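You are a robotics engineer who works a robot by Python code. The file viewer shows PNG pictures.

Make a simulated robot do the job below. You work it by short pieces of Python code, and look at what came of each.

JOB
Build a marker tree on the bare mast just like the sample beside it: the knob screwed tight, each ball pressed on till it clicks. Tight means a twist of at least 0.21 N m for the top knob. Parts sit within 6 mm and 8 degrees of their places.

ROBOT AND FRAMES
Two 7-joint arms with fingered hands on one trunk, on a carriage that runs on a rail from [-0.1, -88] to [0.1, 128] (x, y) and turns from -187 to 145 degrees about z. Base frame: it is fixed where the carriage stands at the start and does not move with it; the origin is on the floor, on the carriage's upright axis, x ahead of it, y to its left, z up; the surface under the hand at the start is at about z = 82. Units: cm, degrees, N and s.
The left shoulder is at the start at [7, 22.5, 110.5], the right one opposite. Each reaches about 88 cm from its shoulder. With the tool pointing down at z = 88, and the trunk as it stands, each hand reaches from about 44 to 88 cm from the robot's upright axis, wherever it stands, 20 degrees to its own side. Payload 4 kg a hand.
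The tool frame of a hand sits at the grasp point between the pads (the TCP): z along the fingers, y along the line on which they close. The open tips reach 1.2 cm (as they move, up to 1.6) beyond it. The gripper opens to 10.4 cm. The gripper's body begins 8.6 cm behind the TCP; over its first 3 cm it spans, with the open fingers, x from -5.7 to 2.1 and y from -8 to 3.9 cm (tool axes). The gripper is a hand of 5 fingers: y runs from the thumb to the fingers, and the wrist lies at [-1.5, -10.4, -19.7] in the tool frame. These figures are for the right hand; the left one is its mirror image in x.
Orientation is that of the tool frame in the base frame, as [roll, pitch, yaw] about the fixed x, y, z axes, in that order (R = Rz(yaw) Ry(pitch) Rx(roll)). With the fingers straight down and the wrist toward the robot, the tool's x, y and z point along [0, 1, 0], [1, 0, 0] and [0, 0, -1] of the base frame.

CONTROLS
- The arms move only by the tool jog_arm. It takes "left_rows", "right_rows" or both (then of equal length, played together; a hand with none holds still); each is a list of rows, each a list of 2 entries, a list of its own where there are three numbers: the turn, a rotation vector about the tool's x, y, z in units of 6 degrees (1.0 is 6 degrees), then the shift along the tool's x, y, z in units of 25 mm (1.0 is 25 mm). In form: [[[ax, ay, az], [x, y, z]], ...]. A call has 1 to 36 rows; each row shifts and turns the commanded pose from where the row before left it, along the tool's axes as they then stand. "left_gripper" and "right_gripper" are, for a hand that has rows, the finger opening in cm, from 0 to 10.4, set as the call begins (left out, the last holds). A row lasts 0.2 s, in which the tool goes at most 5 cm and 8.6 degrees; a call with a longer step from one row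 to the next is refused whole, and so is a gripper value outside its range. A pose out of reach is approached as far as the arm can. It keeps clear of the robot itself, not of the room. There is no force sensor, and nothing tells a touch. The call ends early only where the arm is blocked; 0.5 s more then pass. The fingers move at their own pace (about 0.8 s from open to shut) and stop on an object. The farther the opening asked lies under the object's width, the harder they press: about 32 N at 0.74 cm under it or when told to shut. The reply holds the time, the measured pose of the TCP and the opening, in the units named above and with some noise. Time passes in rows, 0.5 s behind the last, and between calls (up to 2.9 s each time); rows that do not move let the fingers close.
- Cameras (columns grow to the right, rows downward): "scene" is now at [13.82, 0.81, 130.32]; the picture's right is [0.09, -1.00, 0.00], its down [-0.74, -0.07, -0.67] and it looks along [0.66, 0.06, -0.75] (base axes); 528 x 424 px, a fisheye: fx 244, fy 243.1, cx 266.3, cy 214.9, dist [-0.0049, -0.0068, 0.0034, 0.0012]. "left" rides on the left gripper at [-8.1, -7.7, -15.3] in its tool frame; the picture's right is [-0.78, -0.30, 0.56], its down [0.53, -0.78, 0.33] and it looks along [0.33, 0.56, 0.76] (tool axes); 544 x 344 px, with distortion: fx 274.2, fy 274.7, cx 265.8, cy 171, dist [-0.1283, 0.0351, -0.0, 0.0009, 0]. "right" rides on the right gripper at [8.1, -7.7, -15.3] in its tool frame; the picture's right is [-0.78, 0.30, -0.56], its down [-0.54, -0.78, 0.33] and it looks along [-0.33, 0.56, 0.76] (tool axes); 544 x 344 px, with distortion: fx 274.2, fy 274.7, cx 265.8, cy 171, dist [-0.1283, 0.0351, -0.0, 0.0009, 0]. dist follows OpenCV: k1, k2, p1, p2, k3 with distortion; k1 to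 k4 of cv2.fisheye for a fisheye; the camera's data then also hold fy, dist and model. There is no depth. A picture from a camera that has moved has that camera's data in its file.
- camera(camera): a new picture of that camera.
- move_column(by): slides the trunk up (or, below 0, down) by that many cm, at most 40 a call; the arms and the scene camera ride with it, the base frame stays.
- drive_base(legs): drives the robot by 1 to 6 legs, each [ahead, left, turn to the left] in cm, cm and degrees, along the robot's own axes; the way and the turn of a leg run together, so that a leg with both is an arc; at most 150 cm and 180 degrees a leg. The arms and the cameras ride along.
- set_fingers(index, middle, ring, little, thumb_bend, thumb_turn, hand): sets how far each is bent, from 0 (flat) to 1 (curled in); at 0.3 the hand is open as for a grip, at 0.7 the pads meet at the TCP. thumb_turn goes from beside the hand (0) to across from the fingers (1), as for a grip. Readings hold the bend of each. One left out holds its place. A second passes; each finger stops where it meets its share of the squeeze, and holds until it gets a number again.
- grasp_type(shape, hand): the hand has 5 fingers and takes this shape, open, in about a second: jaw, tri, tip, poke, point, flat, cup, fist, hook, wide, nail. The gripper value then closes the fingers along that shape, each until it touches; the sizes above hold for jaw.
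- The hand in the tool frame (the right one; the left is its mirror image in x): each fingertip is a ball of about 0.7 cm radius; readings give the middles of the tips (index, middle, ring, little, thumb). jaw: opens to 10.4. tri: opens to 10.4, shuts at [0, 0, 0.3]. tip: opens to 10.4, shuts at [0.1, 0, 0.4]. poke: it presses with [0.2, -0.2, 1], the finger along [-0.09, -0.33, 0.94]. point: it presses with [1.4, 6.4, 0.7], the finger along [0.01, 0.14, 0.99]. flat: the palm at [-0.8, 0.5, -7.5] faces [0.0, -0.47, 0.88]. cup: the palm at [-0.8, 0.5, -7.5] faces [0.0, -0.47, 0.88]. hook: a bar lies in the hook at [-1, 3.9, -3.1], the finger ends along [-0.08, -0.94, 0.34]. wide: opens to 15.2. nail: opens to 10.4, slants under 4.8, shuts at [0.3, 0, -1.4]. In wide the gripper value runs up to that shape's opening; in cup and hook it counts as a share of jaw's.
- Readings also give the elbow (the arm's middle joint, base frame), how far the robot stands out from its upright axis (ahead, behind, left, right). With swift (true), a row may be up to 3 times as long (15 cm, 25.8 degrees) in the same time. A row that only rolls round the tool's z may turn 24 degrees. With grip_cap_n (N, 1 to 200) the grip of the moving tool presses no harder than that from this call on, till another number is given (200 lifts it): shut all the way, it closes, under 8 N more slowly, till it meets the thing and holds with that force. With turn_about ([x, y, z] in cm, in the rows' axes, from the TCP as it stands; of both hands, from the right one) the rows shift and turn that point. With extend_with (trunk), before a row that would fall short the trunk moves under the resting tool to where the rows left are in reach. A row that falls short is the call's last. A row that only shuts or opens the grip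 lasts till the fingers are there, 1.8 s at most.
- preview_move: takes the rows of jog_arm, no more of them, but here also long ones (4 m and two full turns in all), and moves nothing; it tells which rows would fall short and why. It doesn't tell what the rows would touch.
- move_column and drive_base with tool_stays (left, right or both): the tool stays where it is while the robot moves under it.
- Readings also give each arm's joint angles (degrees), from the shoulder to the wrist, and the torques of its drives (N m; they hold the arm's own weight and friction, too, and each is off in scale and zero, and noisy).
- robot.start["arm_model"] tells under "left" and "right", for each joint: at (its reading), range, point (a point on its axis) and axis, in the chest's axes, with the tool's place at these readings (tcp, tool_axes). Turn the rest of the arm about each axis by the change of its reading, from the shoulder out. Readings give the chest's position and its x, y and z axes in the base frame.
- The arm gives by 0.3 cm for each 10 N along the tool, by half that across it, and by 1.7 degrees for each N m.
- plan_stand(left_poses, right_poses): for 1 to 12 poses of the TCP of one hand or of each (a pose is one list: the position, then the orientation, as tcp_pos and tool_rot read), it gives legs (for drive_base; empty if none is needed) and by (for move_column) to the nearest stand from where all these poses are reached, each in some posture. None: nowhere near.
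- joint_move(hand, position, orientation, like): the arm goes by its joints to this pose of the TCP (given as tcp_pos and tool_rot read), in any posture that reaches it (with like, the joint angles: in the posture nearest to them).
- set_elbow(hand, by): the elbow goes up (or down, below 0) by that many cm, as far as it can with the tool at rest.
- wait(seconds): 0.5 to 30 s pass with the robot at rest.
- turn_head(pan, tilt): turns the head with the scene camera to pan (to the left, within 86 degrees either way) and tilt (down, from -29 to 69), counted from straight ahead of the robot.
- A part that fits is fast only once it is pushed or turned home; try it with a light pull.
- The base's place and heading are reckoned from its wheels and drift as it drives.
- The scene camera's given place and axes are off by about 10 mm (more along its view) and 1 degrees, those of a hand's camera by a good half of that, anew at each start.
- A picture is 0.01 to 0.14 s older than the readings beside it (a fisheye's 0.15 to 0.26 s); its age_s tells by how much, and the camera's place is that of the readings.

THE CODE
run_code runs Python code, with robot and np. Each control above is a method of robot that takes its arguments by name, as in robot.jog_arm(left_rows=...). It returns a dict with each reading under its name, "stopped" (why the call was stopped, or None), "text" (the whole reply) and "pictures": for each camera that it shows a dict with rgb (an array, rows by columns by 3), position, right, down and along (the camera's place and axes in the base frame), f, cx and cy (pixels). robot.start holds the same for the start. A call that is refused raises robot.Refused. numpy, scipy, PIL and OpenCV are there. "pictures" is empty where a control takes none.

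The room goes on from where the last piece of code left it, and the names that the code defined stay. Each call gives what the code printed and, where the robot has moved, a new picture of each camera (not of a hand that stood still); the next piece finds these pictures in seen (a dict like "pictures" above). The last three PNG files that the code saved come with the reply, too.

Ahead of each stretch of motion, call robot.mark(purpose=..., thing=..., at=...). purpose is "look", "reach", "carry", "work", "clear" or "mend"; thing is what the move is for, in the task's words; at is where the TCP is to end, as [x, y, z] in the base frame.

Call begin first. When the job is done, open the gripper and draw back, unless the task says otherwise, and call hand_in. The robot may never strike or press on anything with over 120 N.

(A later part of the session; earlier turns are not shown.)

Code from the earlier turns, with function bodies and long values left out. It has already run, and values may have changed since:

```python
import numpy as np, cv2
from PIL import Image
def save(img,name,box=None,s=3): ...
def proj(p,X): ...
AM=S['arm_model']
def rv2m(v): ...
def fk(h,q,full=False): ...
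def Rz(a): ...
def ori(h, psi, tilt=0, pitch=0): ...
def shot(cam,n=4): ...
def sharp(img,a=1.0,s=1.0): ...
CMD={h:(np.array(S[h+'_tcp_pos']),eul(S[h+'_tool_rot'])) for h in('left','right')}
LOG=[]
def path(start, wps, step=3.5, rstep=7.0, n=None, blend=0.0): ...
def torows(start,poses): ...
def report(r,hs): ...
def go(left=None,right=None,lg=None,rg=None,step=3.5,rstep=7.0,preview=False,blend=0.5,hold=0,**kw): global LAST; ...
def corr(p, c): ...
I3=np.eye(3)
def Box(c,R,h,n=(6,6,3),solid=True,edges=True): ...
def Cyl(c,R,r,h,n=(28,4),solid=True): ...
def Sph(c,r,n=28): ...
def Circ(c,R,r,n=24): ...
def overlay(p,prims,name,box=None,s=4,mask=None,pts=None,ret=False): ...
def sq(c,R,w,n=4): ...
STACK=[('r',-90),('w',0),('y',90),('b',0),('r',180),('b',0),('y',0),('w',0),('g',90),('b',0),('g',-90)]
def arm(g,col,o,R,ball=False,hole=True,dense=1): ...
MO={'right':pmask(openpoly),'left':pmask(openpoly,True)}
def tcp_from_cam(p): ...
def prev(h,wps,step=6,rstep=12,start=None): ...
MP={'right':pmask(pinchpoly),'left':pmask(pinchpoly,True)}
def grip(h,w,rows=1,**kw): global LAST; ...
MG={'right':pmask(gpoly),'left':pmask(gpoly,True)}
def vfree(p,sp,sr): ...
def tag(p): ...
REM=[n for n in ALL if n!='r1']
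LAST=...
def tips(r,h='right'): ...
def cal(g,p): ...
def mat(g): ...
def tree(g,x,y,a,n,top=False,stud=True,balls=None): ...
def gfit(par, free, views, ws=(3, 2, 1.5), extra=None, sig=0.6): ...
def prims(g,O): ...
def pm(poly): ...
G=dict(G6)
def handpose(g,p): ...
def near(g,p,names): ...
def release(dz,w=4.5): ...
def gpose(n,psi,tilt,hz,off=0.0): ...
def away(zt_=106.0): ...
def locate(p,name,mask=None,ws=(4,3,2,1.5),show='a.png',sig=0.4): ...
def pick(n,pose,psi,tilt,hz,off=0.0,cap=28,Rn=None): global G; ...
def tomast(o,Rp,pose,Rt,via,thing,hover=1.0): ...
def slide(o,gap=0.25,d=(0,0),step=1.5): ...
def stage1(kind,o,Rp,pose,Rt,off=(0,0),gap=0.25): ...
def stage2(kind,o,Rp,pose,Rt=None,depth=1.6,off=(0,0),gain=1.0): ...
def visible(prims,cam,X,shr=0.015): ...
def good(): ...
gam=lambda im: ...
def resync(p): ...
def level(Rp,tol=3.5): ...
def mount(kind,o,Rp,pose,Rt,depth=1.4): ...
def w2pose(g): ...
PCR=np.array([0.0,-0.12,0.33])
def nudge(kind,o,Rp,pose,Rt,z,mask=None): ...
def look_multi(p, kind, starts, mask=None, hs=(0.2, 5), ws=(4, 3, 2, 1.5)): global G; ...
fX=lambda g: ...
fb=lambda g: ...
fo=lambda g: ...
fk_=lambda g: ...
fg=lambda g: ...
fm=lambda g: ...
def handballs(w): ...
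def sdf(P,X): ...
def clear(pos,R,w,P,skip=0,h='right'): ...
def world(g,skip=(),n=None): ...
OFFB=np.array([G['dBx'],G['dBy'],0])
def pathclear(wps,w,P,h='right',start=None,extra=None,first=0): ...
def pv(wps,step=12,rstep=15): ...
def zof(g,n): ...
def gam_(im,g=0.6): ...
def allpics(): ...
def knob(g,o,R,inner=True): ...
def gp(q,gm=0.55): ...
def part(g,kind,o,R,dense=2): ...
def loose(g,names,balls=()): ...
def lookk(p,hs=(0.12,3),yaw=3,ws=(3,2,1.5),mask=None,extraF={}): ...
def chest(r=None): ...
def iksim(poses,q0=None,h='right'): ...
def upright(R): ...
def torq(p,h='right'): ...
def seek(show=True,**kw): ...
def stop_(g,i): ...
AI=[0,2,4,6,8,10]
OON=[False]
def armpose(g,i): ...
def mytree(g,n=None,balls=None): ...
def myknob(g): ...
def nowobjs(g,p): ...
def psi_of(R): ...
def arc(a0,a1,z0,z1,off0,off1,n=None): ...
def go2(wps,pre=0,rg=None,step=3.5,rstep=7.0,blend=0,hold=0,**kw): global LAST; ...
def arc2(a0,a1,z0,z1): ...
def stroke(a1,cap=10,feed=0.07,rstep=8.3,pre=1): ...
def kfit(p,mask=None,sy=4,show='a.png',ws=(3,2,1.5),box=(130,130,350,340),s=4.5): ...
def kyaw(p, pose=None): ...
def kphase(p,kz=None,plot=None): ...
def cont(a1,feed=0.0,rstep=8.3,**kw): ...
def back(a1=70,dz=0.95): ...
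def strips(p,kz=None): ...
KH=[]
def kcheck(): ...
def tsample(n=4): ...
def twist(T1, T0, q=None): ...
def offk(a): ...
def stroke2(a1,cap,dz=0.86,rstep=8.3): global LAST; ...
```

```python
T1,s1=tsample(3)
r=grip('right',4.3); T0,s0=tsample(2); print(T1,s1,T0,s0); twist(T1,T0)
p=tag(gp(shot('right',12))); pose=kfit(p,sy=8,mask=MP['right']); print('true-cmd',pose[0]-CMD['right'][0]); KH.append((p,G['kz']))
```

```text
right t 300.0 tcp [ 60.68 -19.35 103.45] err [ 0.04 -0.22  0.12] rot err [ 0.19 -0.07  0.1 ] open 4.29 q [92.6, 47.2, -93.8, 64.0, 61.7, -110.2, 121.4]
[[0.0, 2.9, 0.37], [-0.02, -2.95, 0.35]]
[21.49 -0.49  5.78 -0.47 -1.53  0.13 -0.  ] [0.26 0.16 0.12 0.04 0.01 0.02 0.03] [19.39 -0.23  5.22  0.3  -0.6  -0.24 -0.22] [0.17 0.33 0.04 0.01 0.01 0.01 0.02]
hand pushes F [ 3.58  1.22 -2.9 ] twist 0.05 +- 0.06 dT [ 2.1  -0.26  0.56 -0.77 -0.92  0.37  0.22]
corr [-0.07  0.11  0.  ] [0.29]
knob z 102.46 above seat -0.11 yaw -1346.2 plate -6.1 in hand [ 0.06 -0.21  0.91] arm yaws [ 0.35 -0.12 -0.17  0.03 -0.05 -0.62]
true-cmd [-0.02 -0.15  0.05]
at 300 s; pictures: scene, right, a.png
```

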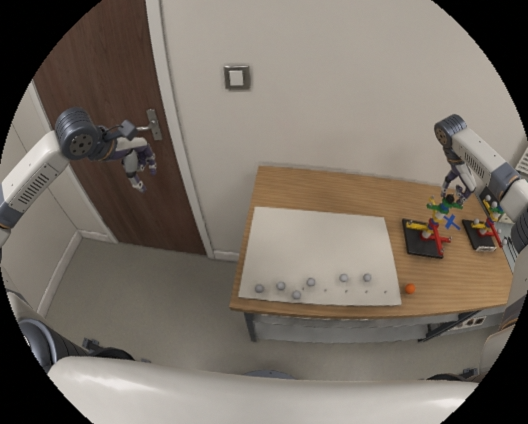

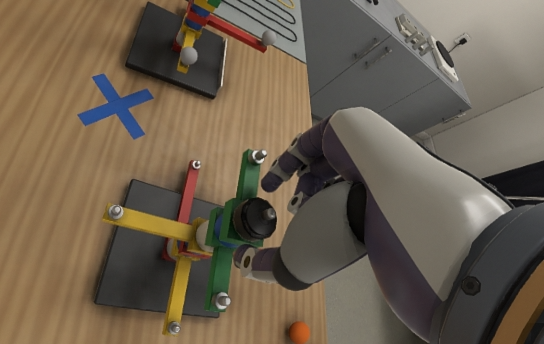

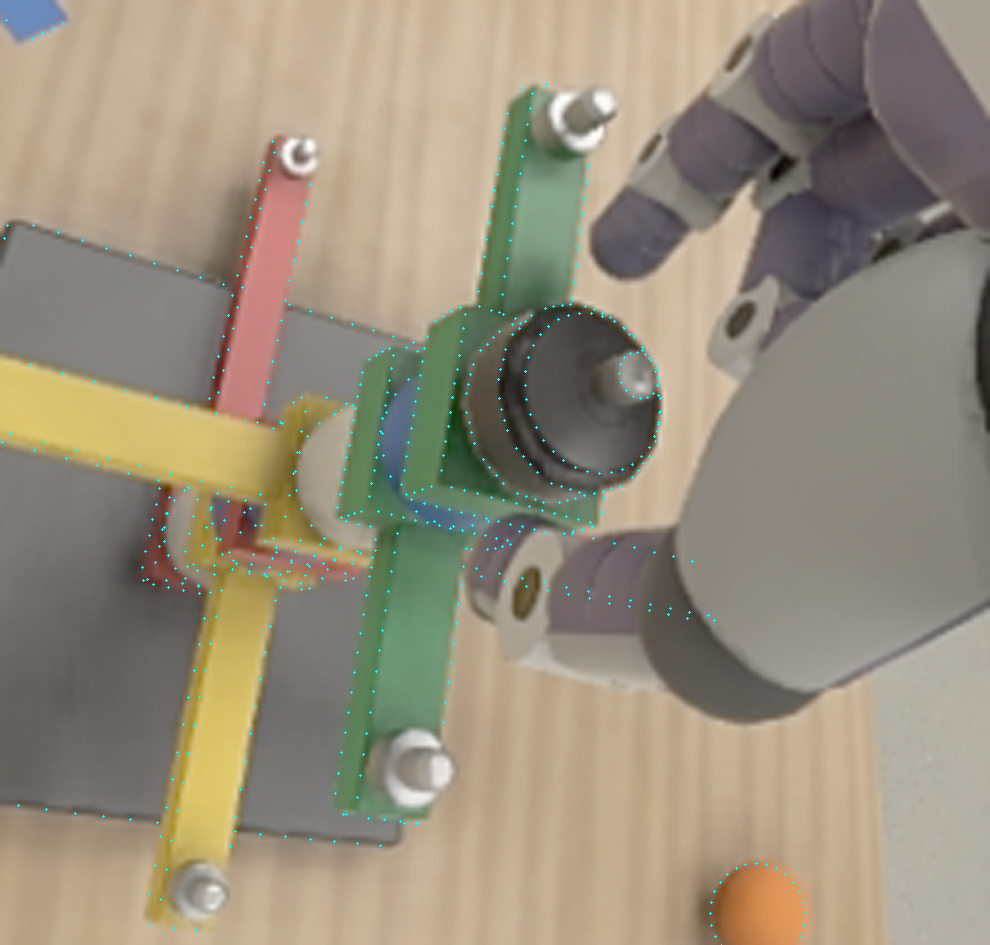

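```python
a0=psi_of(CMD['right'][1]); z0=CMD['right'][0][2]; G['kz']=102.47
r=go2(arc2(a0,55,z0,G['kz']+0.92),rstep=14,swift=True); Tb55=np.array(r['right_joint torques'])
p=tag(gp(shot('right',12))); pose=kfit(p,sy=8,mask=MP['right'],show=None); print('true-cmd',pose[0]-CMD['right'][0]); KH.append((p,G['kz']))
r=stroke(10,cap=16,feed=0.0); p,pose=kcheck()
```

```text
right t 303.5 tcp [ 60.79 -19.07 103.45] err [-0.   -0.16  0.06] rot err [0.5  0.02 0.1 ] open 4.27 q [87.3, 61.9, -84.4, 53.1, 121.4, -76.4, -67.6]
corr [ 0.04 -0.07  0.  ] [0.25]
knob z 102.53 above seat -0.05 yaw -1345.6 plate -6.1 in hand [ 0.08 -0.13  0.86] arm yaws [ 0.51 -0.31 -0.06 -0.05  0.26 -0.42]
true-cmd [ 0.09 -0.15 -0.  ]
right t 306.7 tcp [ 60.93 -19.24 103.43] err [ 0.1  -0.22  0.06] rot err [0.3  0.05 0.  ] open 1.92 q [90.1, 73.1, -90.0, 80.3, 92.4, -53.0, -3.5]
[[0.08, 1.69, 0.47], [0.32, -2.05, 0.29]] [14.2, 1.12, 6.53, 0.87, 0.27, 0.54, -0.18]
corr [ 0.05 -0.07 -0.04] [0.26]
knob z 102.48 above seat -0.09 yaw -1395.9 plate -6.1 in hand [ 0.25 -0.15  0.89] arm yaws [ 0.66 -0.53  0.07 -0.25  0.16 -0.37]
true-cmd [ 0.11 -0.32 -0.  ] [179.73  -0.23 100.01] hand mod 30: 10.0
at 307 s; pictures: scene, right, a.png
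```

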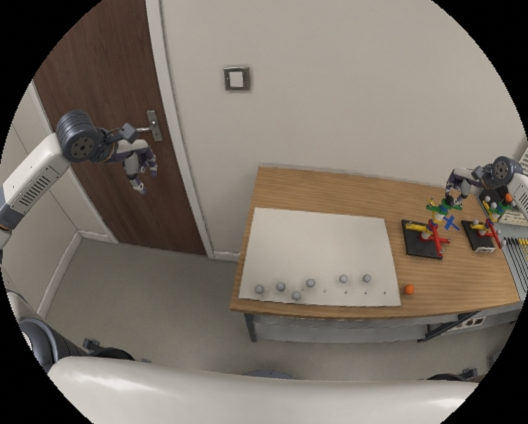

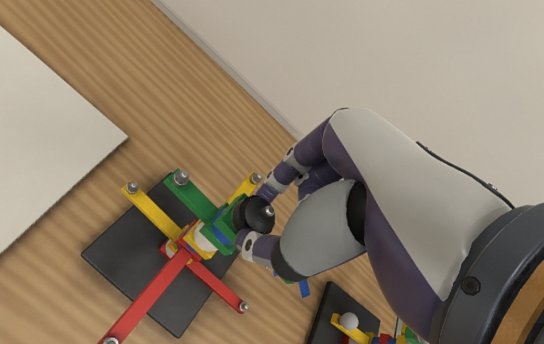

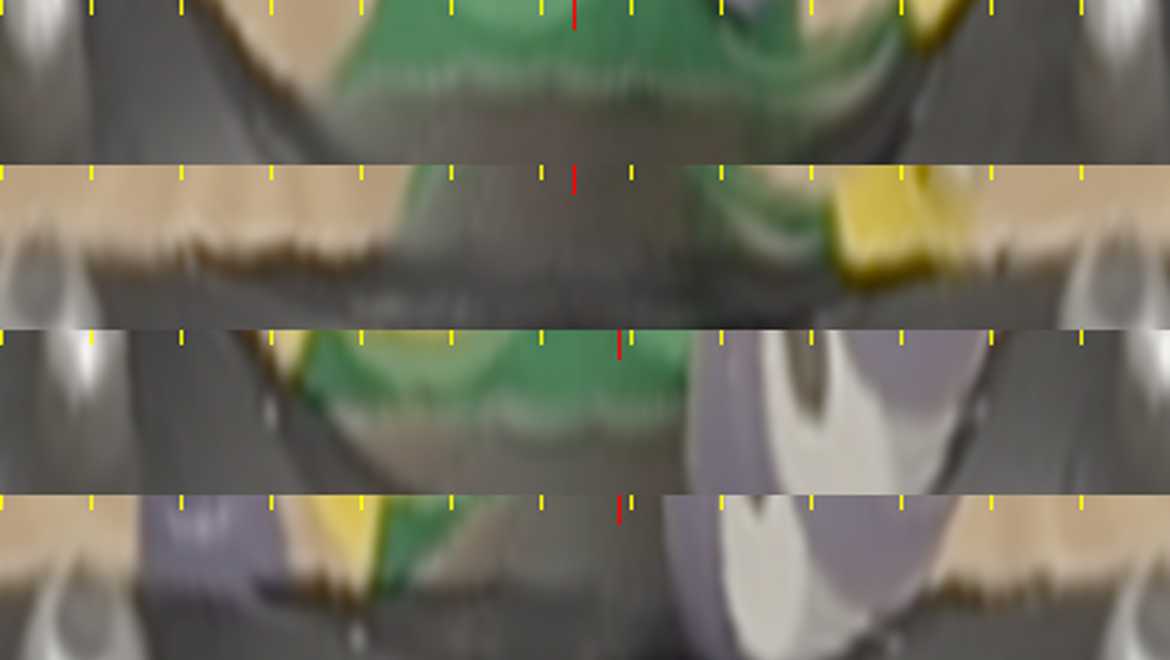

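```python
def topfit(ps_,masks):
    g=dict(G); F={}; V=[]
    for i,(q,m) in enumerate(zip(ps_,masks)):
        g['gap%d'%i]=0.35; F['gap%d'%i]=(0.35,0.3); g['ky%d'%i]=0.; 
        for a in'xyz': g['d%d%s'%(i,a)]=0.; F['d%d%s'%(i,a)]=(0,.15)
        def f(g,i=i):
            o=np.array([g['mx']+g['d%dx'%i],g['my']+g['d%dy'%i],102.16+g['d%dz'%i]]); K=knob(g,o+[0,0,g['gap%d'%i]],I3)
            K[3]=Circ(o+[0,0,g['gap%d'%i]],I3,g['kR']*0.977,48); K[4]=Circ(o+[0,0,g['gap%d'%i]+g['k1']],I3,g['kR']*0.977,48)
            return arm(g,'g',o-[0,0,g['hh']],Rz(g['ma']-90+g['ya10']),False,False,3)+K
        V.append((q,[f],m))
    F['ya10']=(0,2)
    g=gfit(g,F,V,(2,1.5,1.2)); print([('%.2f'%g['gap%d'%i],np.array([g['d%d%s'%(i,a)] for a in'xyz'])) for i in range(len(ps_))],g['ya10'],g['_med']); return g,V
g,V=topfit([KH[-3][0],KH[-2][0],KH[-1][0]],[MP['right'],MP['right'],MG['right']])
Image.fromarray(np.hstack([overlay(cal(g,q),O[0](g),None,(205,180,290,260),5.5,ret=True) for q,O,m in V])).save('a.png')
ps=shot('scene',16); save(gam_(sharp(ps['rgb'],0.6)),'b.png',(425,185,475,225),18)
```

```text
[('0.47', array([ 0.01, -0.01, -0.16])), ('0.41', array([ 0.1 ,  0.03, -0.19])), ('0.38', array([ 0.05, -0.02, -0.14]))] -1.2450170418143784 [0.21, 0.2, 0.23]
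at 307 s; pictures: a.png, b.png
```

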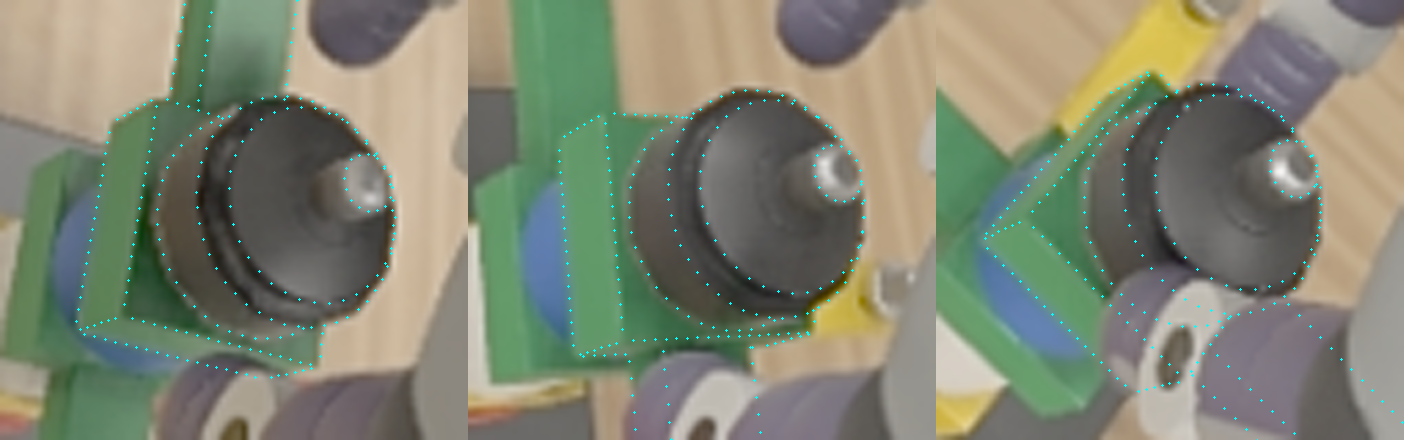

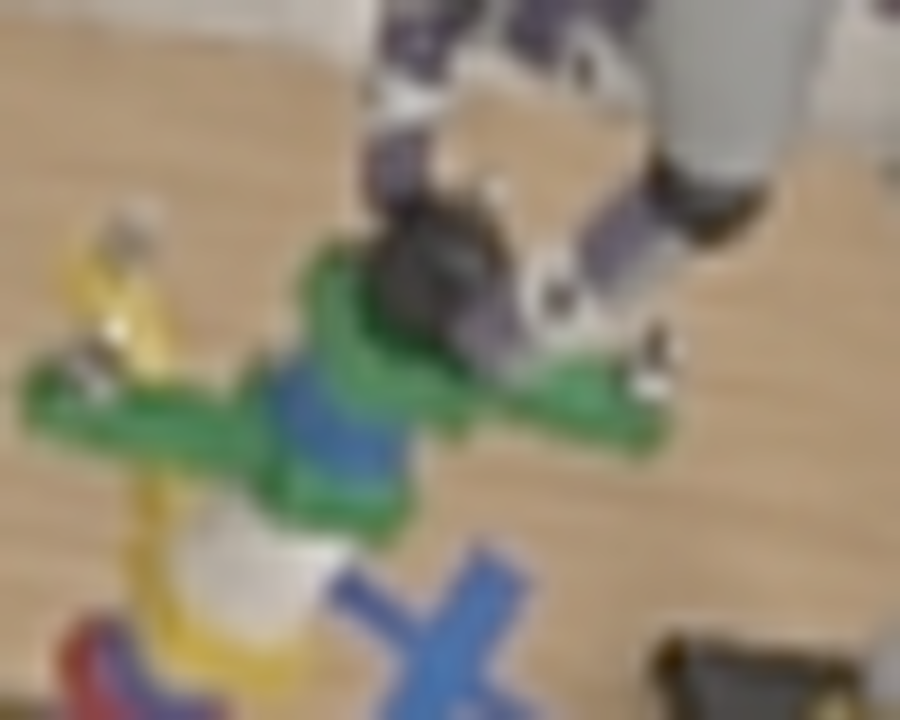

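```python
r=cont(-35); p,pose=kcheck()
```

```text
right t 308.5 tcp [ 61.15 -19.09 103.34] err [ 0.33 -0.02 -0.01] rot err [-0.03 -0.22  0.8 ] open 1.84 q [93.3, 69.4, -94.4, 90.1, 59.1, -68.5, 61.6]
[[0.19, 1.51, 0.34], [-0.83, -2.12, 0.25]] [14.15, 2.28, 6.13, -1.71, -1.26, -0.73, -0.1]
corr [0.   0.03 0.01] [0.27]
knob z 102.51 above seat -0.07 yaw -1438.1 plate -6.2 in hand [-0.16 -0.29  0.87] arm yaws [ 0.06 -0.29  0.1   0.01 -0.25 -0.59]
true-cmd [ 0.25 -0.08  0.03] [179.76  -0.1   55.57] hand mod 30: 25.6
at 309 s; pictures: scene, right, a.png
```

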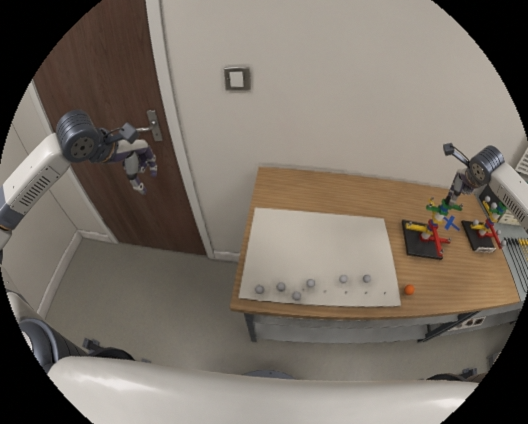

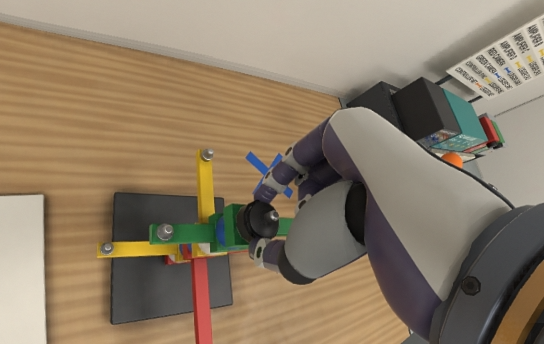

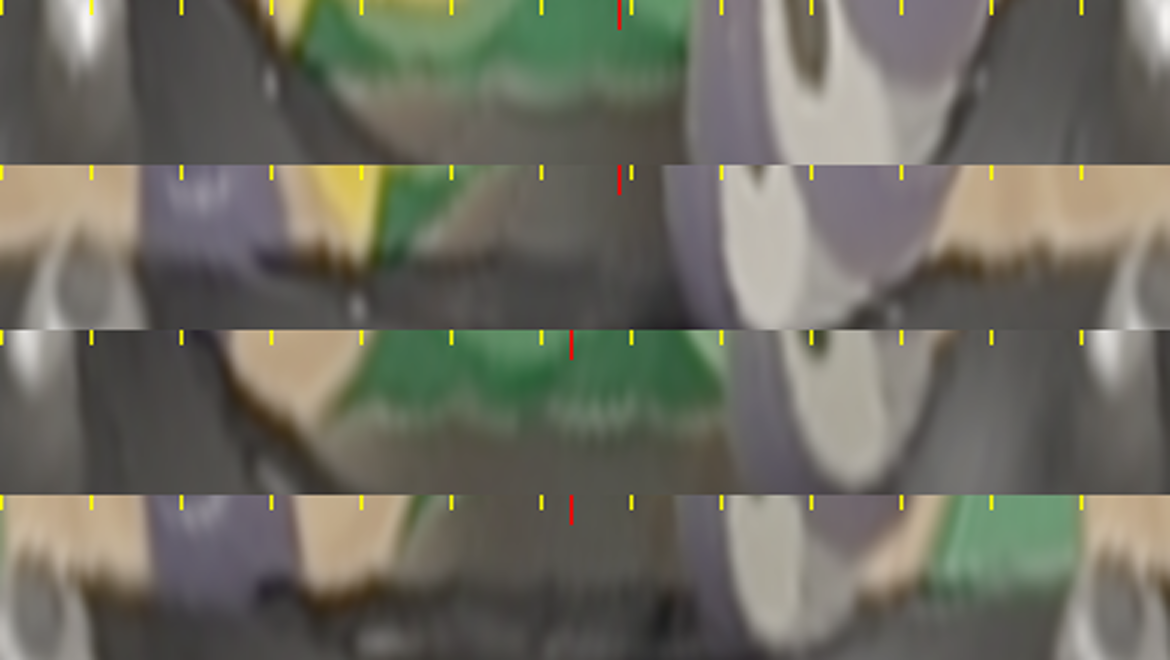

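```python
T1,s1=tsample(4); q1=LAST['right_joint angles']; rT=LAST
def gfeat(q,h='right'):
    m=AM[h]; R=np.eye(3); t=np.zeros(3); Rs=[]; pts=[]; axs=[]
    for i in range(7):
        a=np.array(m['axis'][i]); a=a/np.linalg.norm(a); p_=np.array(m['point'][i]); pts.append(R@p_+t); axs.append(R@a)
        Ri=rv2m(a*np.radians(q[i]-m['at'][i])); t=R@(p_-Ri@p_)+t; R=R@Ri; Rs.append(R)
    F=np.zeros((7,7,4))
    for i in range(7):
        u=np.cross([0,0,1.],axs[i])
        for j in range(i,7): F[i,j,0]=u@(pts[j]-pts[i])/100; F[i,j,1:]=u@Rs[j]*0.1
    return F.reshape(7,28)
free=[r_ for r_ in LOG if 'right_joint torques' in r_ and r_['right_opening']>3.5 and r_['right_joint angles'][5]<0]
Qs=np.array([r_['right_joint angles'] for r_ in free]); Ts=np.array([r_['right_joint torques'] for r_ in free]); _,iu=np.unique(Qs.round(0),axis=0,return_index=True); print(len(free),len(iu))
Fs=np.array([gfeat(q) for q in Qs]); sg=np.array([.4,.5,.15,.25,.08,.12,.035]); sc=np.ones(7); w=np.ones(Ts.shape)
for it in range(12):
    A=np.concatenate([Fs*sc[None,:,None],np.tile(np.eye(7),(len(Qs),1,1))],2); Aw=(A*(w/sg)[...,None]).reshape(-1,35); xg=np.linalg.solve(Aw.T@Aw+1e-3*np.eye(35),Aw.T@(Ts*w/sg).ravel())
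    Gv=Fs@xg[:28]; res=Ts-A@xg; w=1/np.sqrt(1+(res/sg/1.5)**2)
    sc=((Gv*(Ts-xg[28:])*w**2/sg**2).sum(0)+400)/((Gv**2*w**2/sg**2).sum(0)+400); sc/=sc.mean()
print('scale',sc,'rms',np.sqrt(np.median(res**2,0)))
def Tfree(q): return sc*(gfeat(q)@xg[:28])+xg[28:]
print(T1,s1,Tfree(q1)); twist(T1,Tfree(q1),q1)
for r_ in LOG[-22:]:
    if r_['right_opening']<3: print(r_['t'],tips(r_),end=' '); twist(np.array(r_['right_joint torques']),Tfree(r_['right_joint angles']),r_['right_joint angles'])
```

```text
43 43
scale [1.01 0.98 0.97 1.   1.03 1.01 1.  ] rms [0.34 0.33 0.08 0.12 0.03 0.04 0.02]
[14.35  2.41  6.2  -1.34 -1.08 -0.67 -0.05] [0.15 0.1  0.08 0.25 0.13 0.05 0.04] [14.73 -0.91  6.97  0.33 -0.58  0.44 -0.19]
hand pushes F [-4.63 -0.23 -0.28] twist 0.40 +- 0.05 dT [-0.38  3.32 -0.77 -1.68 -0.5  -1.11  0.14]
256.5 [[0.01, 1.63, 0.32], [-0.02, -2.16, 0.32]] hand pushes F [ 1.38 -1.25  0.78] twist 0.02 +- 0.05 dT [-0.74 -1.61 -0.17  0.79  0.38  0.06  0.05]
259.0 [[-0.01, 1.68, 0.44], [0.02, -2.04, 0.31]] hand pushes F [-0.99 -3.52  0.62] twist 0.06 +- 0.06 dT [-0.32 -2.57  0.44  0.62  0.75  0.18 -0.04]
266.2 [[-0.01, 1.39, 0.44], [-0.11, -2.29, 0.32]] hand pushes F [2.46 1.02 0.95] twist 0.07 +- 0.06 dT [ 0.05 -0.89 -0.57  1.09  0.51 -0.1   0.15]
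268.0 [[0.05, 1.48, 0.4], [0.03, -2.25, 0.21]] hand pushes F [ 3.7  -1.86  1.5 ] twist 0.04 +- 0.05 dT [-0.61 -2.62 -0.58  1.85  0.84  0.14  0.14]
269.9 [[0.01, 1.59, 0.38], [0.18, -2.23, 0.36]] hand pushes F [ 1.08 -4.9   1.41] twist 0.11 +- 0.05 dT [-1.21 -2.62 -0.11  1.55  1.13  0.18  0.06]
271.6 [[0.01, 1.59, 0.38], [0.18, -2.08, 0.31]] hand pushes F [ 0.68 -3.45  0.11] twist 0.04 +- 0.06 dT [ 0.13 -2.29  0.64  0.94  0.46  0.48  0.02]
278.9 [[0.06, 1.47, 0.38], [-0.07, -2.14, 0.25]] hand pushes F [ 2.32 -1.64  0.52] twist 0.01 +- 0.06 dT [-0.52  0.53 -0.77  0.87  0.29 -0.55  0.07]
280.8 [[0.19, 1.46, 0.51], [0.1, -2.2, 0.24]] hand pushes F [ 4.16 -4.16  1.2 ] twist 0.01 +- 0.05 dT [-0.46 -2.62 -0.83  2.3   1.22 -0.07  0.11]
282.7 [[0.19, 1.46, 0.51], [0.29, -2.13, 0.2]] hand pushes F [ 3.88 -3.22  1.84] twist 0.07 +- 0.05 dT [-0.39 -3.39  0.03  1.62  0.82  0.8   0.15]
284.5 [[0.17, 1.58, 0.54], [0.07, -2.08, 0.34]] hand pushes F [ 3.52 -3.   -0.66] twist 0.08 +- 0.06 dT [ 1.33 -2.67  0.92  0.15 -0.    0.92  0.17]
293.2 [[0.04, 1.81, 0.44], [0.04, -2.23, 0.32]] hand pushes F [ 0.58 -0.63 -0.28] twist -0.03 +- 0.06 dT [ 0.55  0.24 -0.22  0.26  0.14 -0.09 -0.01]
295.2 [[0.0, 1.71, 0.36], [0.13, -2.25, 0.33]] hand pushes F [1.35 1.97 0.7 ] twist -0.06 +- 0.05 dT [ 0.41 -1.25  0.11 -0.21 -0.12  0.4   0.02]
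297.6 [[0.0, 1.71, 0.36], [-0.03, -2.26, 0.33]] hand pushes F [ 3.29  1.17 -2.97] twist 0.07 +- 0.06 dT [ 1.66  0.02  0.79 -0.72 -0.89  0.31  0.22]
306.7 [[0.08, 1.69, 0.47], [0.32, -2.05, 0.29]] hand pushes F [ 0.42 -1.28 -0.02] twist 0.01 +- 0.06 dT [ 0.18  1.26 -0.52  0.37  0.09 -0.21  0.01]
308.5 [[0.19, 1.51, 0.34], [-0.83, -2.12, 0.25]] hand pushes F [-5.2   0.53 -0.03] twist 0.35 +- 0.05 dT [-0.58  3.19 -0.84 -2.04 -0.68 -1.17  0.09]
at 310 s; pictures: scene
```

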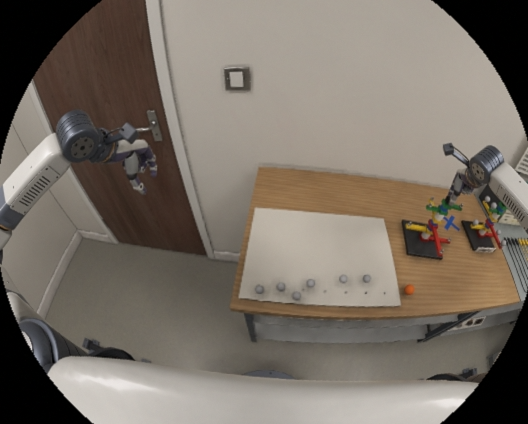

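```python
robot.mark(purpose='clear',thing='knob',at=(CMD['right'][0]+[0,0,3]).tolist())
r=grip('right',4.0); T0=np.array(r['right_joint torques']); print(T0,Tfree(r['right_joint angles'])); twist(T1,T0,q1)
p=tag(gp(shot('right',12))); pose=kfit(p,sy=8,mask=MP['right']); print('true-cmd',pose[0]-CMD['right'][0]); KH.append((p,G['kz']))
Image.fromarray(cv2.resize(np.clip(np.vstack([strips(*k) for k in KH[-2:]]),0,255).astype(np.uint8),None,fx=3,fy=2.5,interpolation=cv2.INTER_CUBIC)).save('b.png')
```

```text
right t 311.4 tcp [ 60.98 -19.27 103.45] err [ 0.16 -0.2   0.1 ] rot err [-0.22  0.03  0.1 ] open 3.9 q [93.3, 69.4, -94.4, 90.0, 59.1, -69.0, 61.9]
[[0.0, 2.78, 0.35], [-0.09, -2.76, 0.26]]
[14.55 -1.22  6.71  0.28 -0.6   0.45 -0.24] [14.72 -0.91  6.96  0.33 -0.58  0.43 -0.19]
hand pushes F [-4.63 -0.59 -0.92] twist 0.46 +- 0.05 dT [-0.21  3.63 -0.51 -1.62 -0.48 -1.12  0.19]
corr [0.01 0.01 0.14] [0.3]
knob z 102.51 above seat -0.07 yaw -1437.0 plate -6.1 in hand [ 0.16 -0.21  0.92] arm yaws [ 0.11 -0.21  0.1  -0.08 -0.18 -0.41]
true-cmd [ 0.   -0.29  0.08]
at 311 s; pictures: scene, right, a.png, b.png
```

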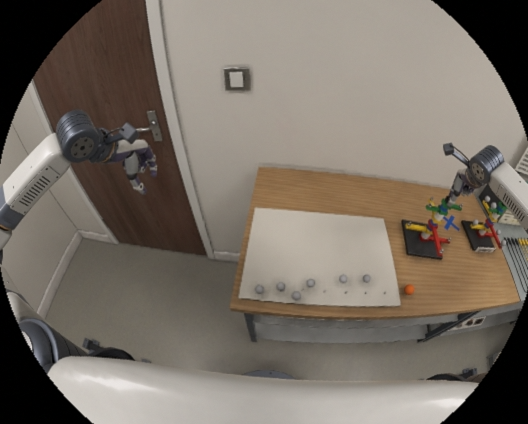

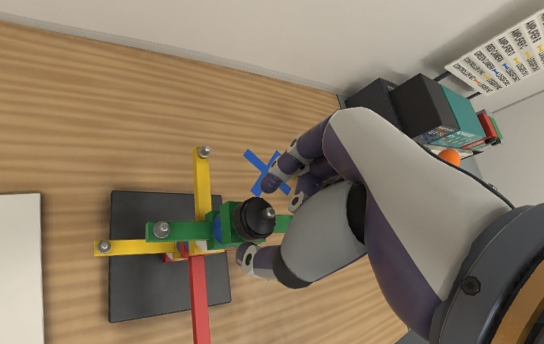

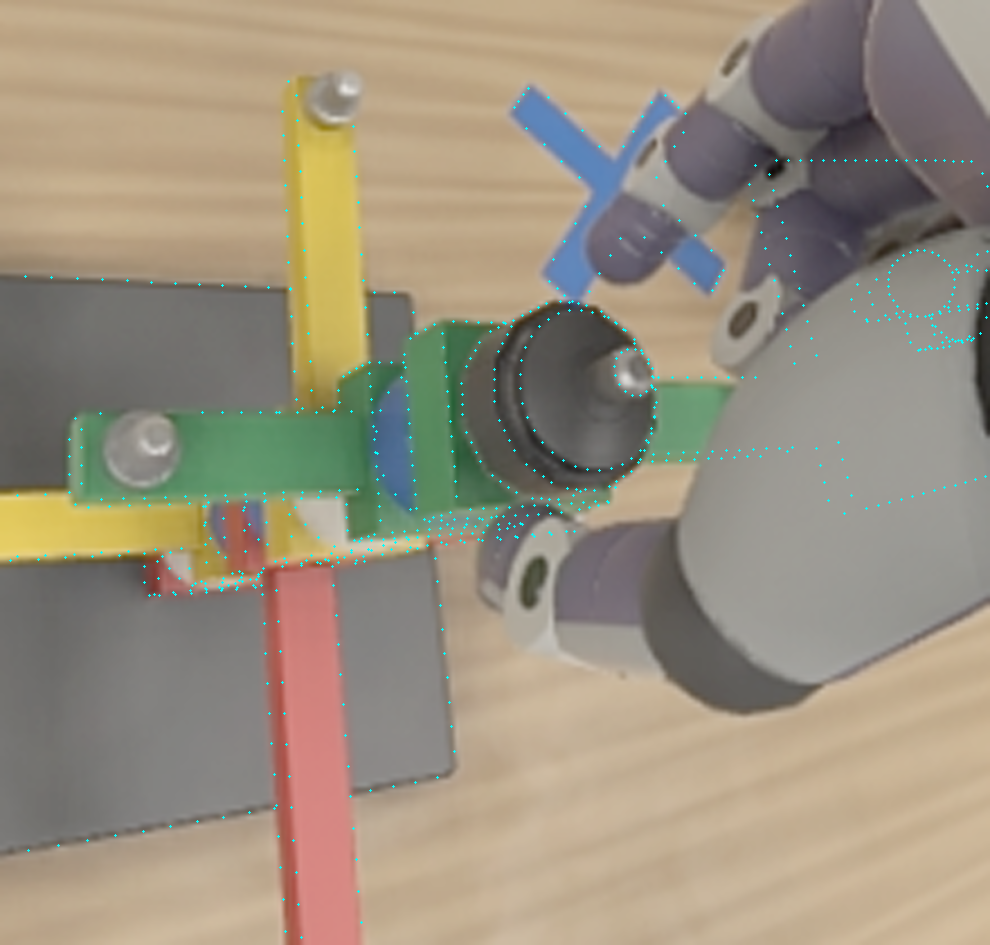

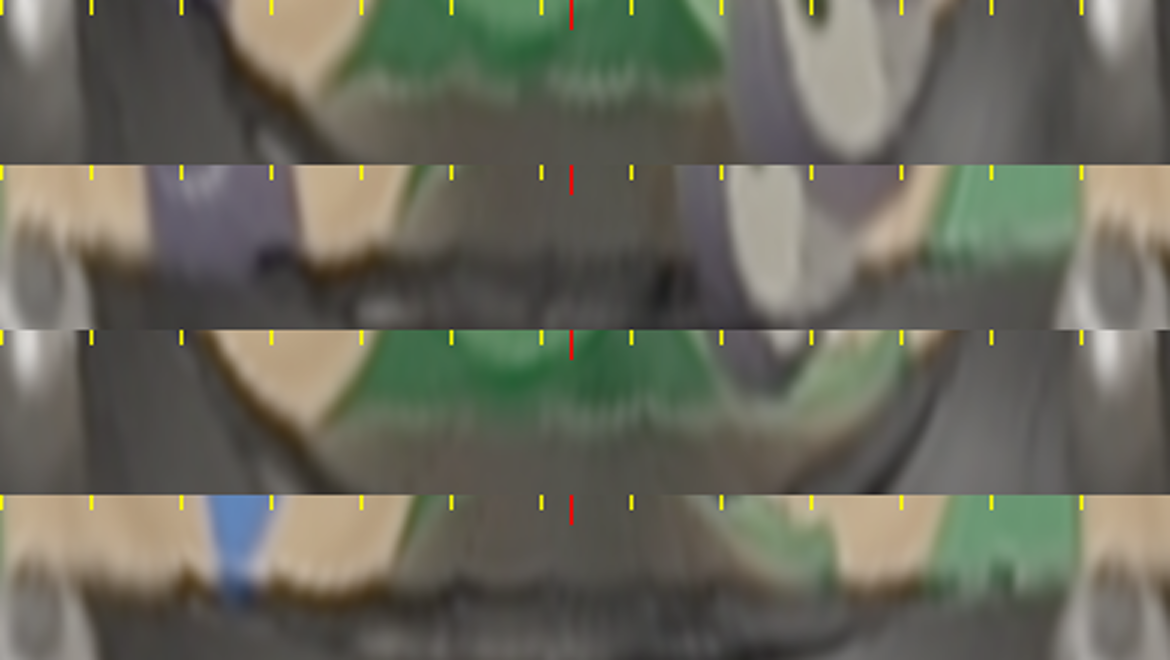

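```python
G.update(cR=0.58,cz=1.55,pr=0.3,pz=2.4,pt=0.17)
def stud(g,o,R):
    z=R[:,2]; z0=g['b0']+g['bh']
    col=Cyl(o+z*(z0+g['cz'])/2,R,g['cR'],(g['cz']-z0)/2,(20,2)); pin=Cyl(o+z*(g['cz']+g['pz']-0.2)/2,R,g['pr'],(g['pz']-0.2-g['cz'])/2,(1,3))
    return [col,pin,Sph(o+z*(g['pz']-g['pr']),g['pr'],14)]
def arm(g,col,o,R,ball=False,hole=True,dense=1):
    L=g['L'+col]; nb={'r':16,'y':12,'g':7}[col]*dense; x0=g['hw']-0.1; x1=L+g['oh']
    P=[Box(o+R@[0,0,g['hh']/2],R,[g['hw'],g['hw'],g['hh']/2],(6*dense,6*dense,2*dense)),Box(o+R@[(x0+x1)/2,0,g['b0']+g['bh']/2],R,[(x1-x0)/2,g['bw'],g['bh']/2],(nb,2*dense,1))]
    if hole: P.append(sq(o+R@[0,0,g['hh']],R,g['ow'],3*dense))
    S=stud(g,o+R@[L,0,0],R)
    if ball: P+=[Sph(o+R@[L,0,g['bz']],g['br'],28*dense),S[0]]
    else: P+=S
    return P
def myknob(g):
    o=np.array([g['mx'],g['my'],g['kz']]); P=knob(g,o,I3); P[3]=Circ(o,I3,g['kR']*0.977,40); P[4]=Circ(o+[0,0,g['k1']],I3,g['kR']*0.977,40)
    return P+([Sph(o+[0,0,g['oz']-g['kn0']],g['orr'],40)] if OON[0] else [])
Gsave=dict(G)
VV=[(KH[i][0],MP['right'] if KH[i][0] is KH[-1][0] else MG['right']) for i in(-1,-3,-4,-5,-7,-8,-10,-11)]
F={k:(G[k],s) for k,s in dict(hh=.02,hb=.02,hwh=.04,ph=.1,mx=.1,my=.1,ma=.5,kz=.1,cR=.1,cz=.15,pr=.05,pz=.2,Lr=.05,Ly=.05,Lg=.05,bh=.05,b0=.05,bw=.03,hw=.03,oh=.05,pa=.05).items()}
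F['hh']=(1.40,.01); F['hb']=(1.40,.01); F['hwh']=(2.80,.02)
for i in AI: G['ya%d'%i]=0.; F['ya%d'%i]=(0,1.0); F['ax%d'%i]=(0,.03); F['ay%d'%i]=(0,.03)
for q,_ in VV: F.update(vfree(q,0.1,0.1))
g=gfit(G,F,[(q,nowobjs(G,q),m) for q,m in VV],(2.5,2,1.5,1.2))
print({k:round(g[k],2) for k in F if not k.startswith('v')},g['_med'])
q=VV[0][0]; overlay(cal(g,q),prims(g,nowobjs(g,q)),'a.png',(85,135,305,335),4.8)
q=VV[3][0]; overlay(cal(g,q),prims(g,nowobjs(g,q)),'b.png',(85,135,305,344),4.8)
```

```text
{'hh': 1.41, 'hb': 1.39, 'hwh': 2.83, 'ph': 1.23, 'mx': 60.81, 'my': -19.11, 'ma': -6.1, 'kz': 102.45, 'cR': 0.59, 'cz': 1.52, 'pr': 0.22, 'pz': 2.58, 'Lr': 11.51, 'Ly': 8.5, 'Lg': 5.48, 'bh': 0.93, 'b0': 0.05, 'bw': 0.68, 'hw': 1.48, 'oh': 0.78, 'pa': 7.45, 'ya0': 0.3, 'ax0': 0.01, 'ay0': -0.03, 'ya2': -0.02, 'ax2': 0.02, 'ay2': -0.03, 'ya4': -0.05, 'ax4': 0.02, 'ay4': -0.03, 'ya6': -0.22, 'ax6': 0.01, 'ay6': 0.01, 'ya8': 0.08, 'ax8': -0.01, 'ay8': 0.0, 'ya10': -0.77, 'ax10': 0.02, 'ay10': -0.01} [0.28, 0.22, 0.23, 0.25, 0.26, 0.24, 0.26, 0.25]
at 311 s; pictures: a.png, b.png
```

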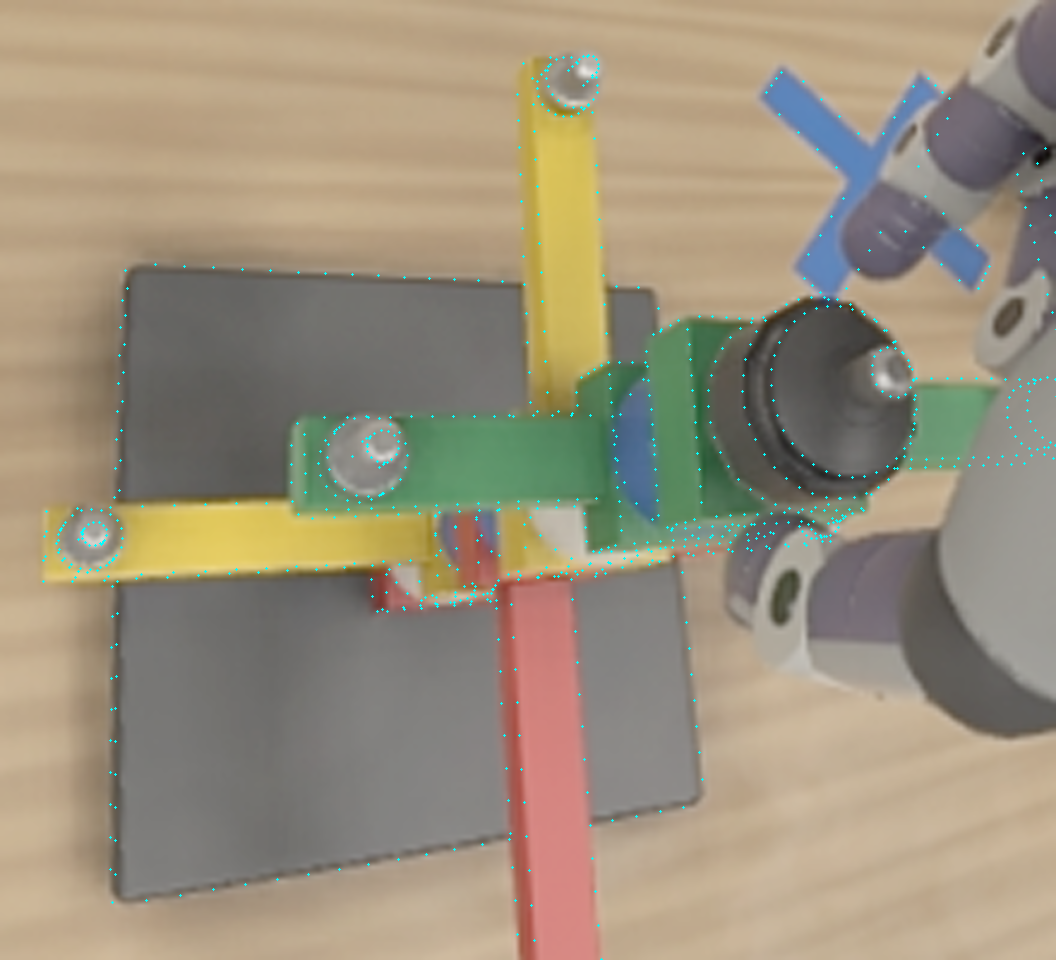

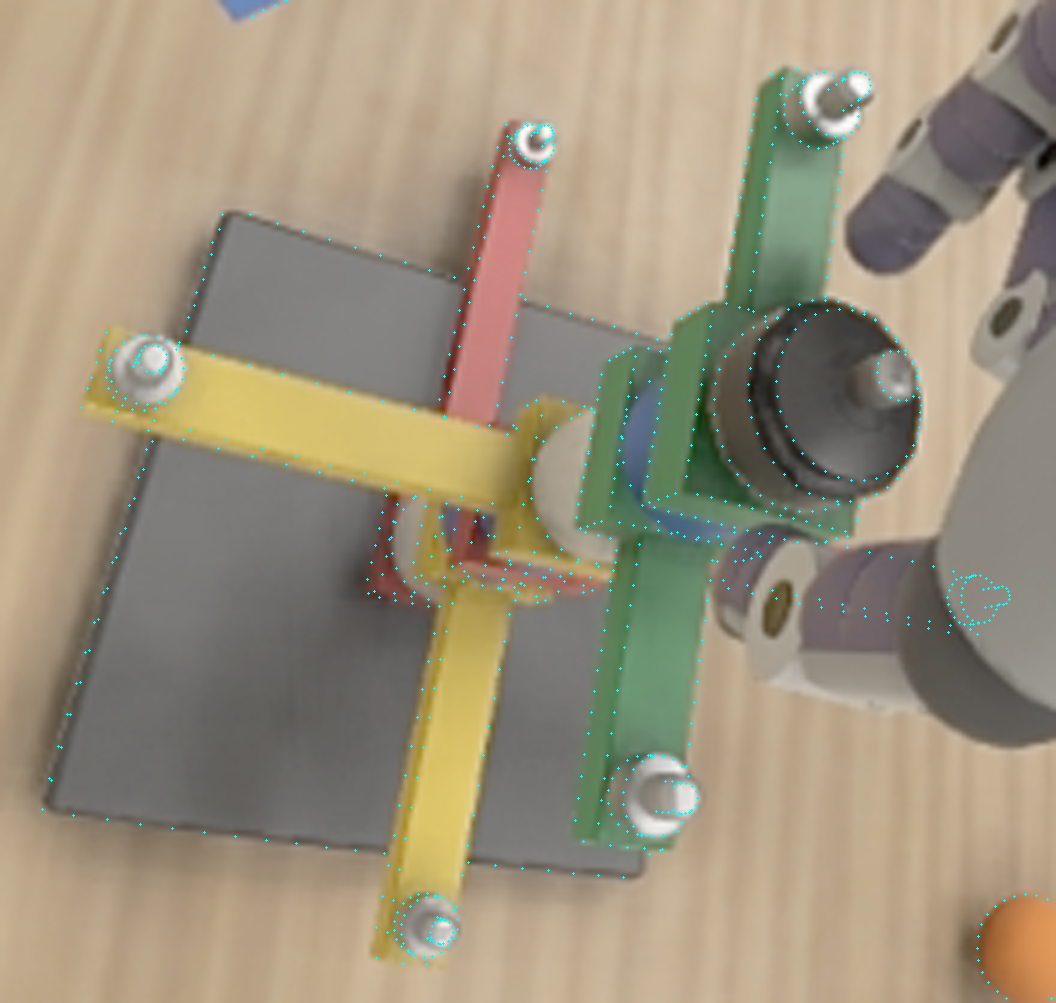

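```python
G=g; M=np.array([G['mx'],G['my'],0.])
def world(g,skip=(),balls=None):
    return mytree(g,balls=balls)+myknob(g)+tree(g,g['sx'],g['sy'],g['sa'],11,True)+loose(g,[k for k in REM if k not in skip])+mat(g)+[Box([55,-20,81.25],I3,[25,80,1]),Box([82,0,120],I3,[2,150,60])]
def seatB(i,g=None):
    g=G if g is None else g
    if i=='o': return np.array([g['mx'],g['my'],g['kz']+g['oz']-g['kn0']])
    o,R=armpose(g,i); return o+R@[g['L'+STACK[i][0]],0,g['bz']]
psis=range(-110,80,15)
print('psi   ',list(psis))
for i in AI:
    P=world(G,balls=[j for j in AI if j!=i]); row=[]
    for a in psis:
        R=ori('right',a,0); pos=seatB(i)-R@PCR
        row.append(min(min(clear(pos+[0,0,dz],R,3.6,P,skip=1.0).values()) for dz in(0,2,4)))
    print(i,STACK[i],seatB(i),np.round(row,1).tolist())
for n in['B%d'%k for k in range(1,7)]+['ob']:
    P=[q for q in world(G,[n]) if not(q['t']=='box' and q['h'][0]>15)]+[Cyl([40.25,y,83.3],I3,.4,.4) for y in range(0,37,6)]; row=[]
    c=np.array([G[n+'x'],G[n+'y'],zof(G,n)+(1.19 if n!='ob' else 1.53)])
    for a in psis:
        R=ori('right',a,0); pos=c-R@PCR; row.append(min(clear(pos,R,3.5 if n!='ob' else 4.2,P).values()))
    print(n,c,np.round(row,1).tolist())
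```

```text
psi    [-110, -95, -80, -65, -50, -35, -20, -5, 10, 25, 40, 55, 70]
0 ('r', -90) [ 59.66 -30.6   86.51] [-4.8, -3.9, -2.3, -1.5, -3.2, -1.5, 1.2, 2.7, 2.7, 2.2, 1.7, 1.4, 1.4]
2 ('y', 90) [ 61.73 -10.69  90.75] [-2.0, -1.4, -2.0, -1.8, -1.9, -1.9, -1.6, -1.9, -1.6, -1.4, -1.4, -1.8, -2.6]
4 ('r', 180) [ 49.38 -17.9   93.56] [2.7, 2.7, 2.7, 2.7, 2.7, 2.5, 2.5, 2.5, 2.5, 2.6, 2.7, 2.7, 2.7]
6 ('y', 0) [ 69.26 -20.03  96.36] [-2.3, -0.8, 1.3, 2.7, 2.7, 1.9, 1.3, 1.1, 1.4, 2.0, 2.7, 2.7, 2.7]
8 ('g', 90) [ 61.37 -13.65 100.61] [-0.3, -0.4, 0.2, 0.6, 0.3, 0.3, 0.4, 1.0, 1.4, 1.8, 1.0, 0.3, -0.3]
10 ('g', -90) [ 60.17 -24.56 103.41] [0.8, 0.7, 0.9, 1.4, 2.1, 2.7, 2.7, 2.7, 2.7, 2.6, 1.8, 1.2, 0.8]
B1 [44.38  5.67 84.12] [2.5, 2.1, 2.1, 2.5, 1.9, 1.3, 0.8, 0.6, 0.8, 1.2, 1.9, 2.5, 2.5]
B2 [44.02 12.68 84.12] [2.4, 2.2, 2.3, 2.7, 2.3, 1.6, 1.0, 0.5, 0.3, 0.5, 1.0, 1.6, 2.3]
B3 [42.13 22.08 84.12] [0.8, 1.1, 0.5, -0.0, -0.3, -0.2, 0.2, 0.8, 1.4, 1.9, 1.4, 1.0, 0.9]
B4 [38.03 25.79 84.12] [0.2, 0.6, 0.8, 0.2, -0.3, -0.4, -0.0, 0.6, 1.2, 1.0, 0.4, 0.1, 0.2]
B5 [40.36 29.97 84.12] [0.2, 0.7, 1.0, 1.1, 1.4, 1.4, 1.4, 1.4, 1.4, 1.1, 0.5, 0.1, 0.2]
B6 [38.96 35.57 84.12] [0.9, 1.2, 1.0, 1.2, 1.4, 1.0, 0.7, 0.4, 0.2, 0.2, 0.4, 0.7, 1.0]
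ob [41.04 -8.25 83.8 ] [4.3, 3.9, 3.8, 4.1, 4.8, 5.5, 6.4, 5.6, 5.3, 5.6, 5.7, 4.9, 4.3]
at 311 s; pictures: none, as the robot has not moved
```

```python
P=world(G,balls=[0]); res=[]
for a in range(-125,90,10):
    for t in range(-40,41,5):
        for pit in(-10,0,10):
            R=ori('right',a,t,pit); pos=seatB(2)-R@PCR
            c_=min(min(clear(pos+[0,0,dz],R,3.4,P,skip=1.0).values()) for dz in(-0.4,0.7,1.8))
            if c_>0.45: res.append((abs(t)+abs(pit)*0.5,a,t,pit,c_))
res.sort(); print([r_[1:] for r_ in res[:70]])
```

```text
[(-125, 15, 0, 0.56), (25, -10, 10, 0.7), (35, -10, 10, 0.71), (-125, 15, 10, 0.83), (-125, 20, 0, 1.14), (-115, 20, 0, 0.66), (25, -15, 10, 0.69), (35, -15, 10, 1.07), (45, -15, 10, 1.02), (55, -20, 0, 0.58), (55, -15, 10, 0.62), (65, -20, 0, 0.7), (-125, 20, -10, 0.89), (-125, 20, 10, 1.45), (-125, 25, 0, 1.55), (-115, 20, -10, 0.5), (-115, 20, 10, 0.84), (-115, 25, 0, 1.1), (-105, 25, 0, 0.57), (25, -20, 10, 0.76), (35, -25, 0, 0.49), (35, -20, 10, 1.1), (45, -25, 0, 0.61), (45, -20, 10, 1.42), (55, -25, 0, 0.77), (55, -20, 10, 1.32), (65, -25, 0, 0.93), (65, -20, 10, 0.91), (75, -25, 0, 0.97), (75, -20, 10, 0.49), (85, 25, 0, 0.59), (-125, 25, -10, 1.33), (-125, 25, 10, 1.74), (-125, 30, 0, 1.95), (-115, 25, -10, 0.94), (-115, 25, 10, 1.24), (-115, 30, 0, 1.52), (-105, 25, -10, 0.53), (-105, 25, 10, 0.59), (-105, 30, 0, 1.02), (-5, -30, 0, 0.58), (5, -30, 0, 0.78), (5, -25, 10, 0.56), (15, -30, 0, 0.92), (15, -25, 10, 0.8), (25, -30, 0, 0.93), (25, -25, 10, 1.04), (35, -30, 0, 0.95), (35, -25, 10, 1.29), (45, -30, 0, 1.0), (45, -25, 10, 1.53), (55, -30, 0, 1.05), (55, -25, 10, 1.74), (65, -30, 0, 1.12), (65, -25, 10, 1.36), (75, -30, 0, 1.1), (75, -25, 10, 0.93), (85, -30, 0, 0.68), (85, 25, 10, 0.62), (85, 30, 0, 1.01), (-125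, 30, -10, 1.77), (-125, 30, 10, 1.75), (-125, 35, 0, 2.25), (-115, 30, -10, 1.38), (-115, 30, 10, 1.57), (-115, 35, 0, 1.92), (-105, 30, -10, 0.98), (-105, 30, 10, 1.0), (-105, 35, 0, 1.43), (-95, 30, -10, 0.53)]
at 311 s; pictures: none, as the robot has not moved
```

```python
def hmask(p,w,ball=None,rb=1.19):
    pos,R=tcp_from_cam(p); pc=corr(p,np.array([G['cr%d'%i] for i in range(6)])); C,Rr,N=handballs(w); m=np.zeros(p['rgb'].shape[:2],np.uint8); mt=m.copy()
    for c_,r_,n_ in zip(C,Rr,N):
        if n_ not in('index','thumb','middle','ring'): continue
        X=pos+R@c_; uv=proj(pc,X)[0]; cv2.circle(mt if n_=='thumb' else m,(int(round(uv[0])),int(round(uv[1]))),int(round(r_*p['f']/np.linalg.norm(X-pc['position'])*1.12+1.5)),1,-1)
    if ball is not None:
        X=pos+R@ball; uv=proj(pc,X)[0]; cv2.circle(m,(int(round(uv[0])),int(round(uv[1]))),int(round(rb*p['f']/np.linalg.norm(X-pc['position'])+4)),0,-1)
    return (m>0)|(mt>0)|BODY
BODY=MO['right']&MG['right']&MP['right']
def bc(n): return np.array([G[n+'x'],G[n+'y'],zof(G,n)+(G['gz'] if n!='ob' else G['oz0'])])
def force(r=None,T=None):
    r=r or LAST; q=r['right_joint angles']; T=np.array(r['right_joint torques']) if T is None else T
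    p_,R_,pts,axs=fk('right',q,True); c=p_+R_@PCR; J=np.cross(axs,(c-pts)/100); s=np.array([.5,.5,.2,.25,.12,.12,.08])
    F=np.linalg.lstsq(J/s[:,None],(T-Tfree(q))/s,rcond=None)[0]; return F
def toball(n,psi,via,tilt=0,pitch=0,w=3.5,dry=False):
    R=ori('right',psi,tilt,pitch); pg=bc(n)+[0,0,0.08]-R@PCR-OFFB+[0,0.12,0]
    wps=via+[(pg+[0,0,7],R,4.5),(pg+[0,0,2.4],R,2.8)]
    if dry: pathclear(wps,w,world(G)); prev('right',wps+[(pg,R)],step=9); return
    robot.mark(purpose='reach',thing='orange ball' if n=='ob' else 'grey ball',at=pg.tolist())
    r=go(right=wps,rg=w); p=shot('right',6); pose=locate(p,n,mask=hmask(p,w),show=None)
    pc=cal(G,p); overlay(pc,prims(G,nowobjs(G,p)),'a.png',(170,140,320,290),6); return pose,R
G['oz0']=1.52
p0,R0_=CMD['right']
via=[(p0+[0,0,3.4],R0_,2.4),(np.array([56.5,-12.5,107.0]),ori('right',-20,0),4.2),(np.array([47.5,1.5,100]),ori('right',15,0),4.8)]
toball('B1',25,via,dry=True)
Image.fromarray(np.where(hmask(KH[-1][0],4.0)[...,None],KH[-1][0]['rgb']//2,KH[-1][0]['rgb'])).resize((1088,688)).save('a.png')
```

```text
14 rows: index 0.4, index 0.7, index 0.8, index 2.5, index 5.0, index 6.5, index 8.7, index 11.2, little 12.9, thumb 12.1, thumb 8.6, thumb 5.3, thumb 3.0, thumb 1.6
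13 every row is in reach
right fingertips at the last pose, as now bent (base frame): [[46.9, 6.7, 84.3], [44.5, 4.5, 89.5], [44.8, 2.9, 90.4], [45.3, 1.8, 91.0], [41.9, 4.2, 84.4]]
at 311 s; pictures: scene, a.png
```

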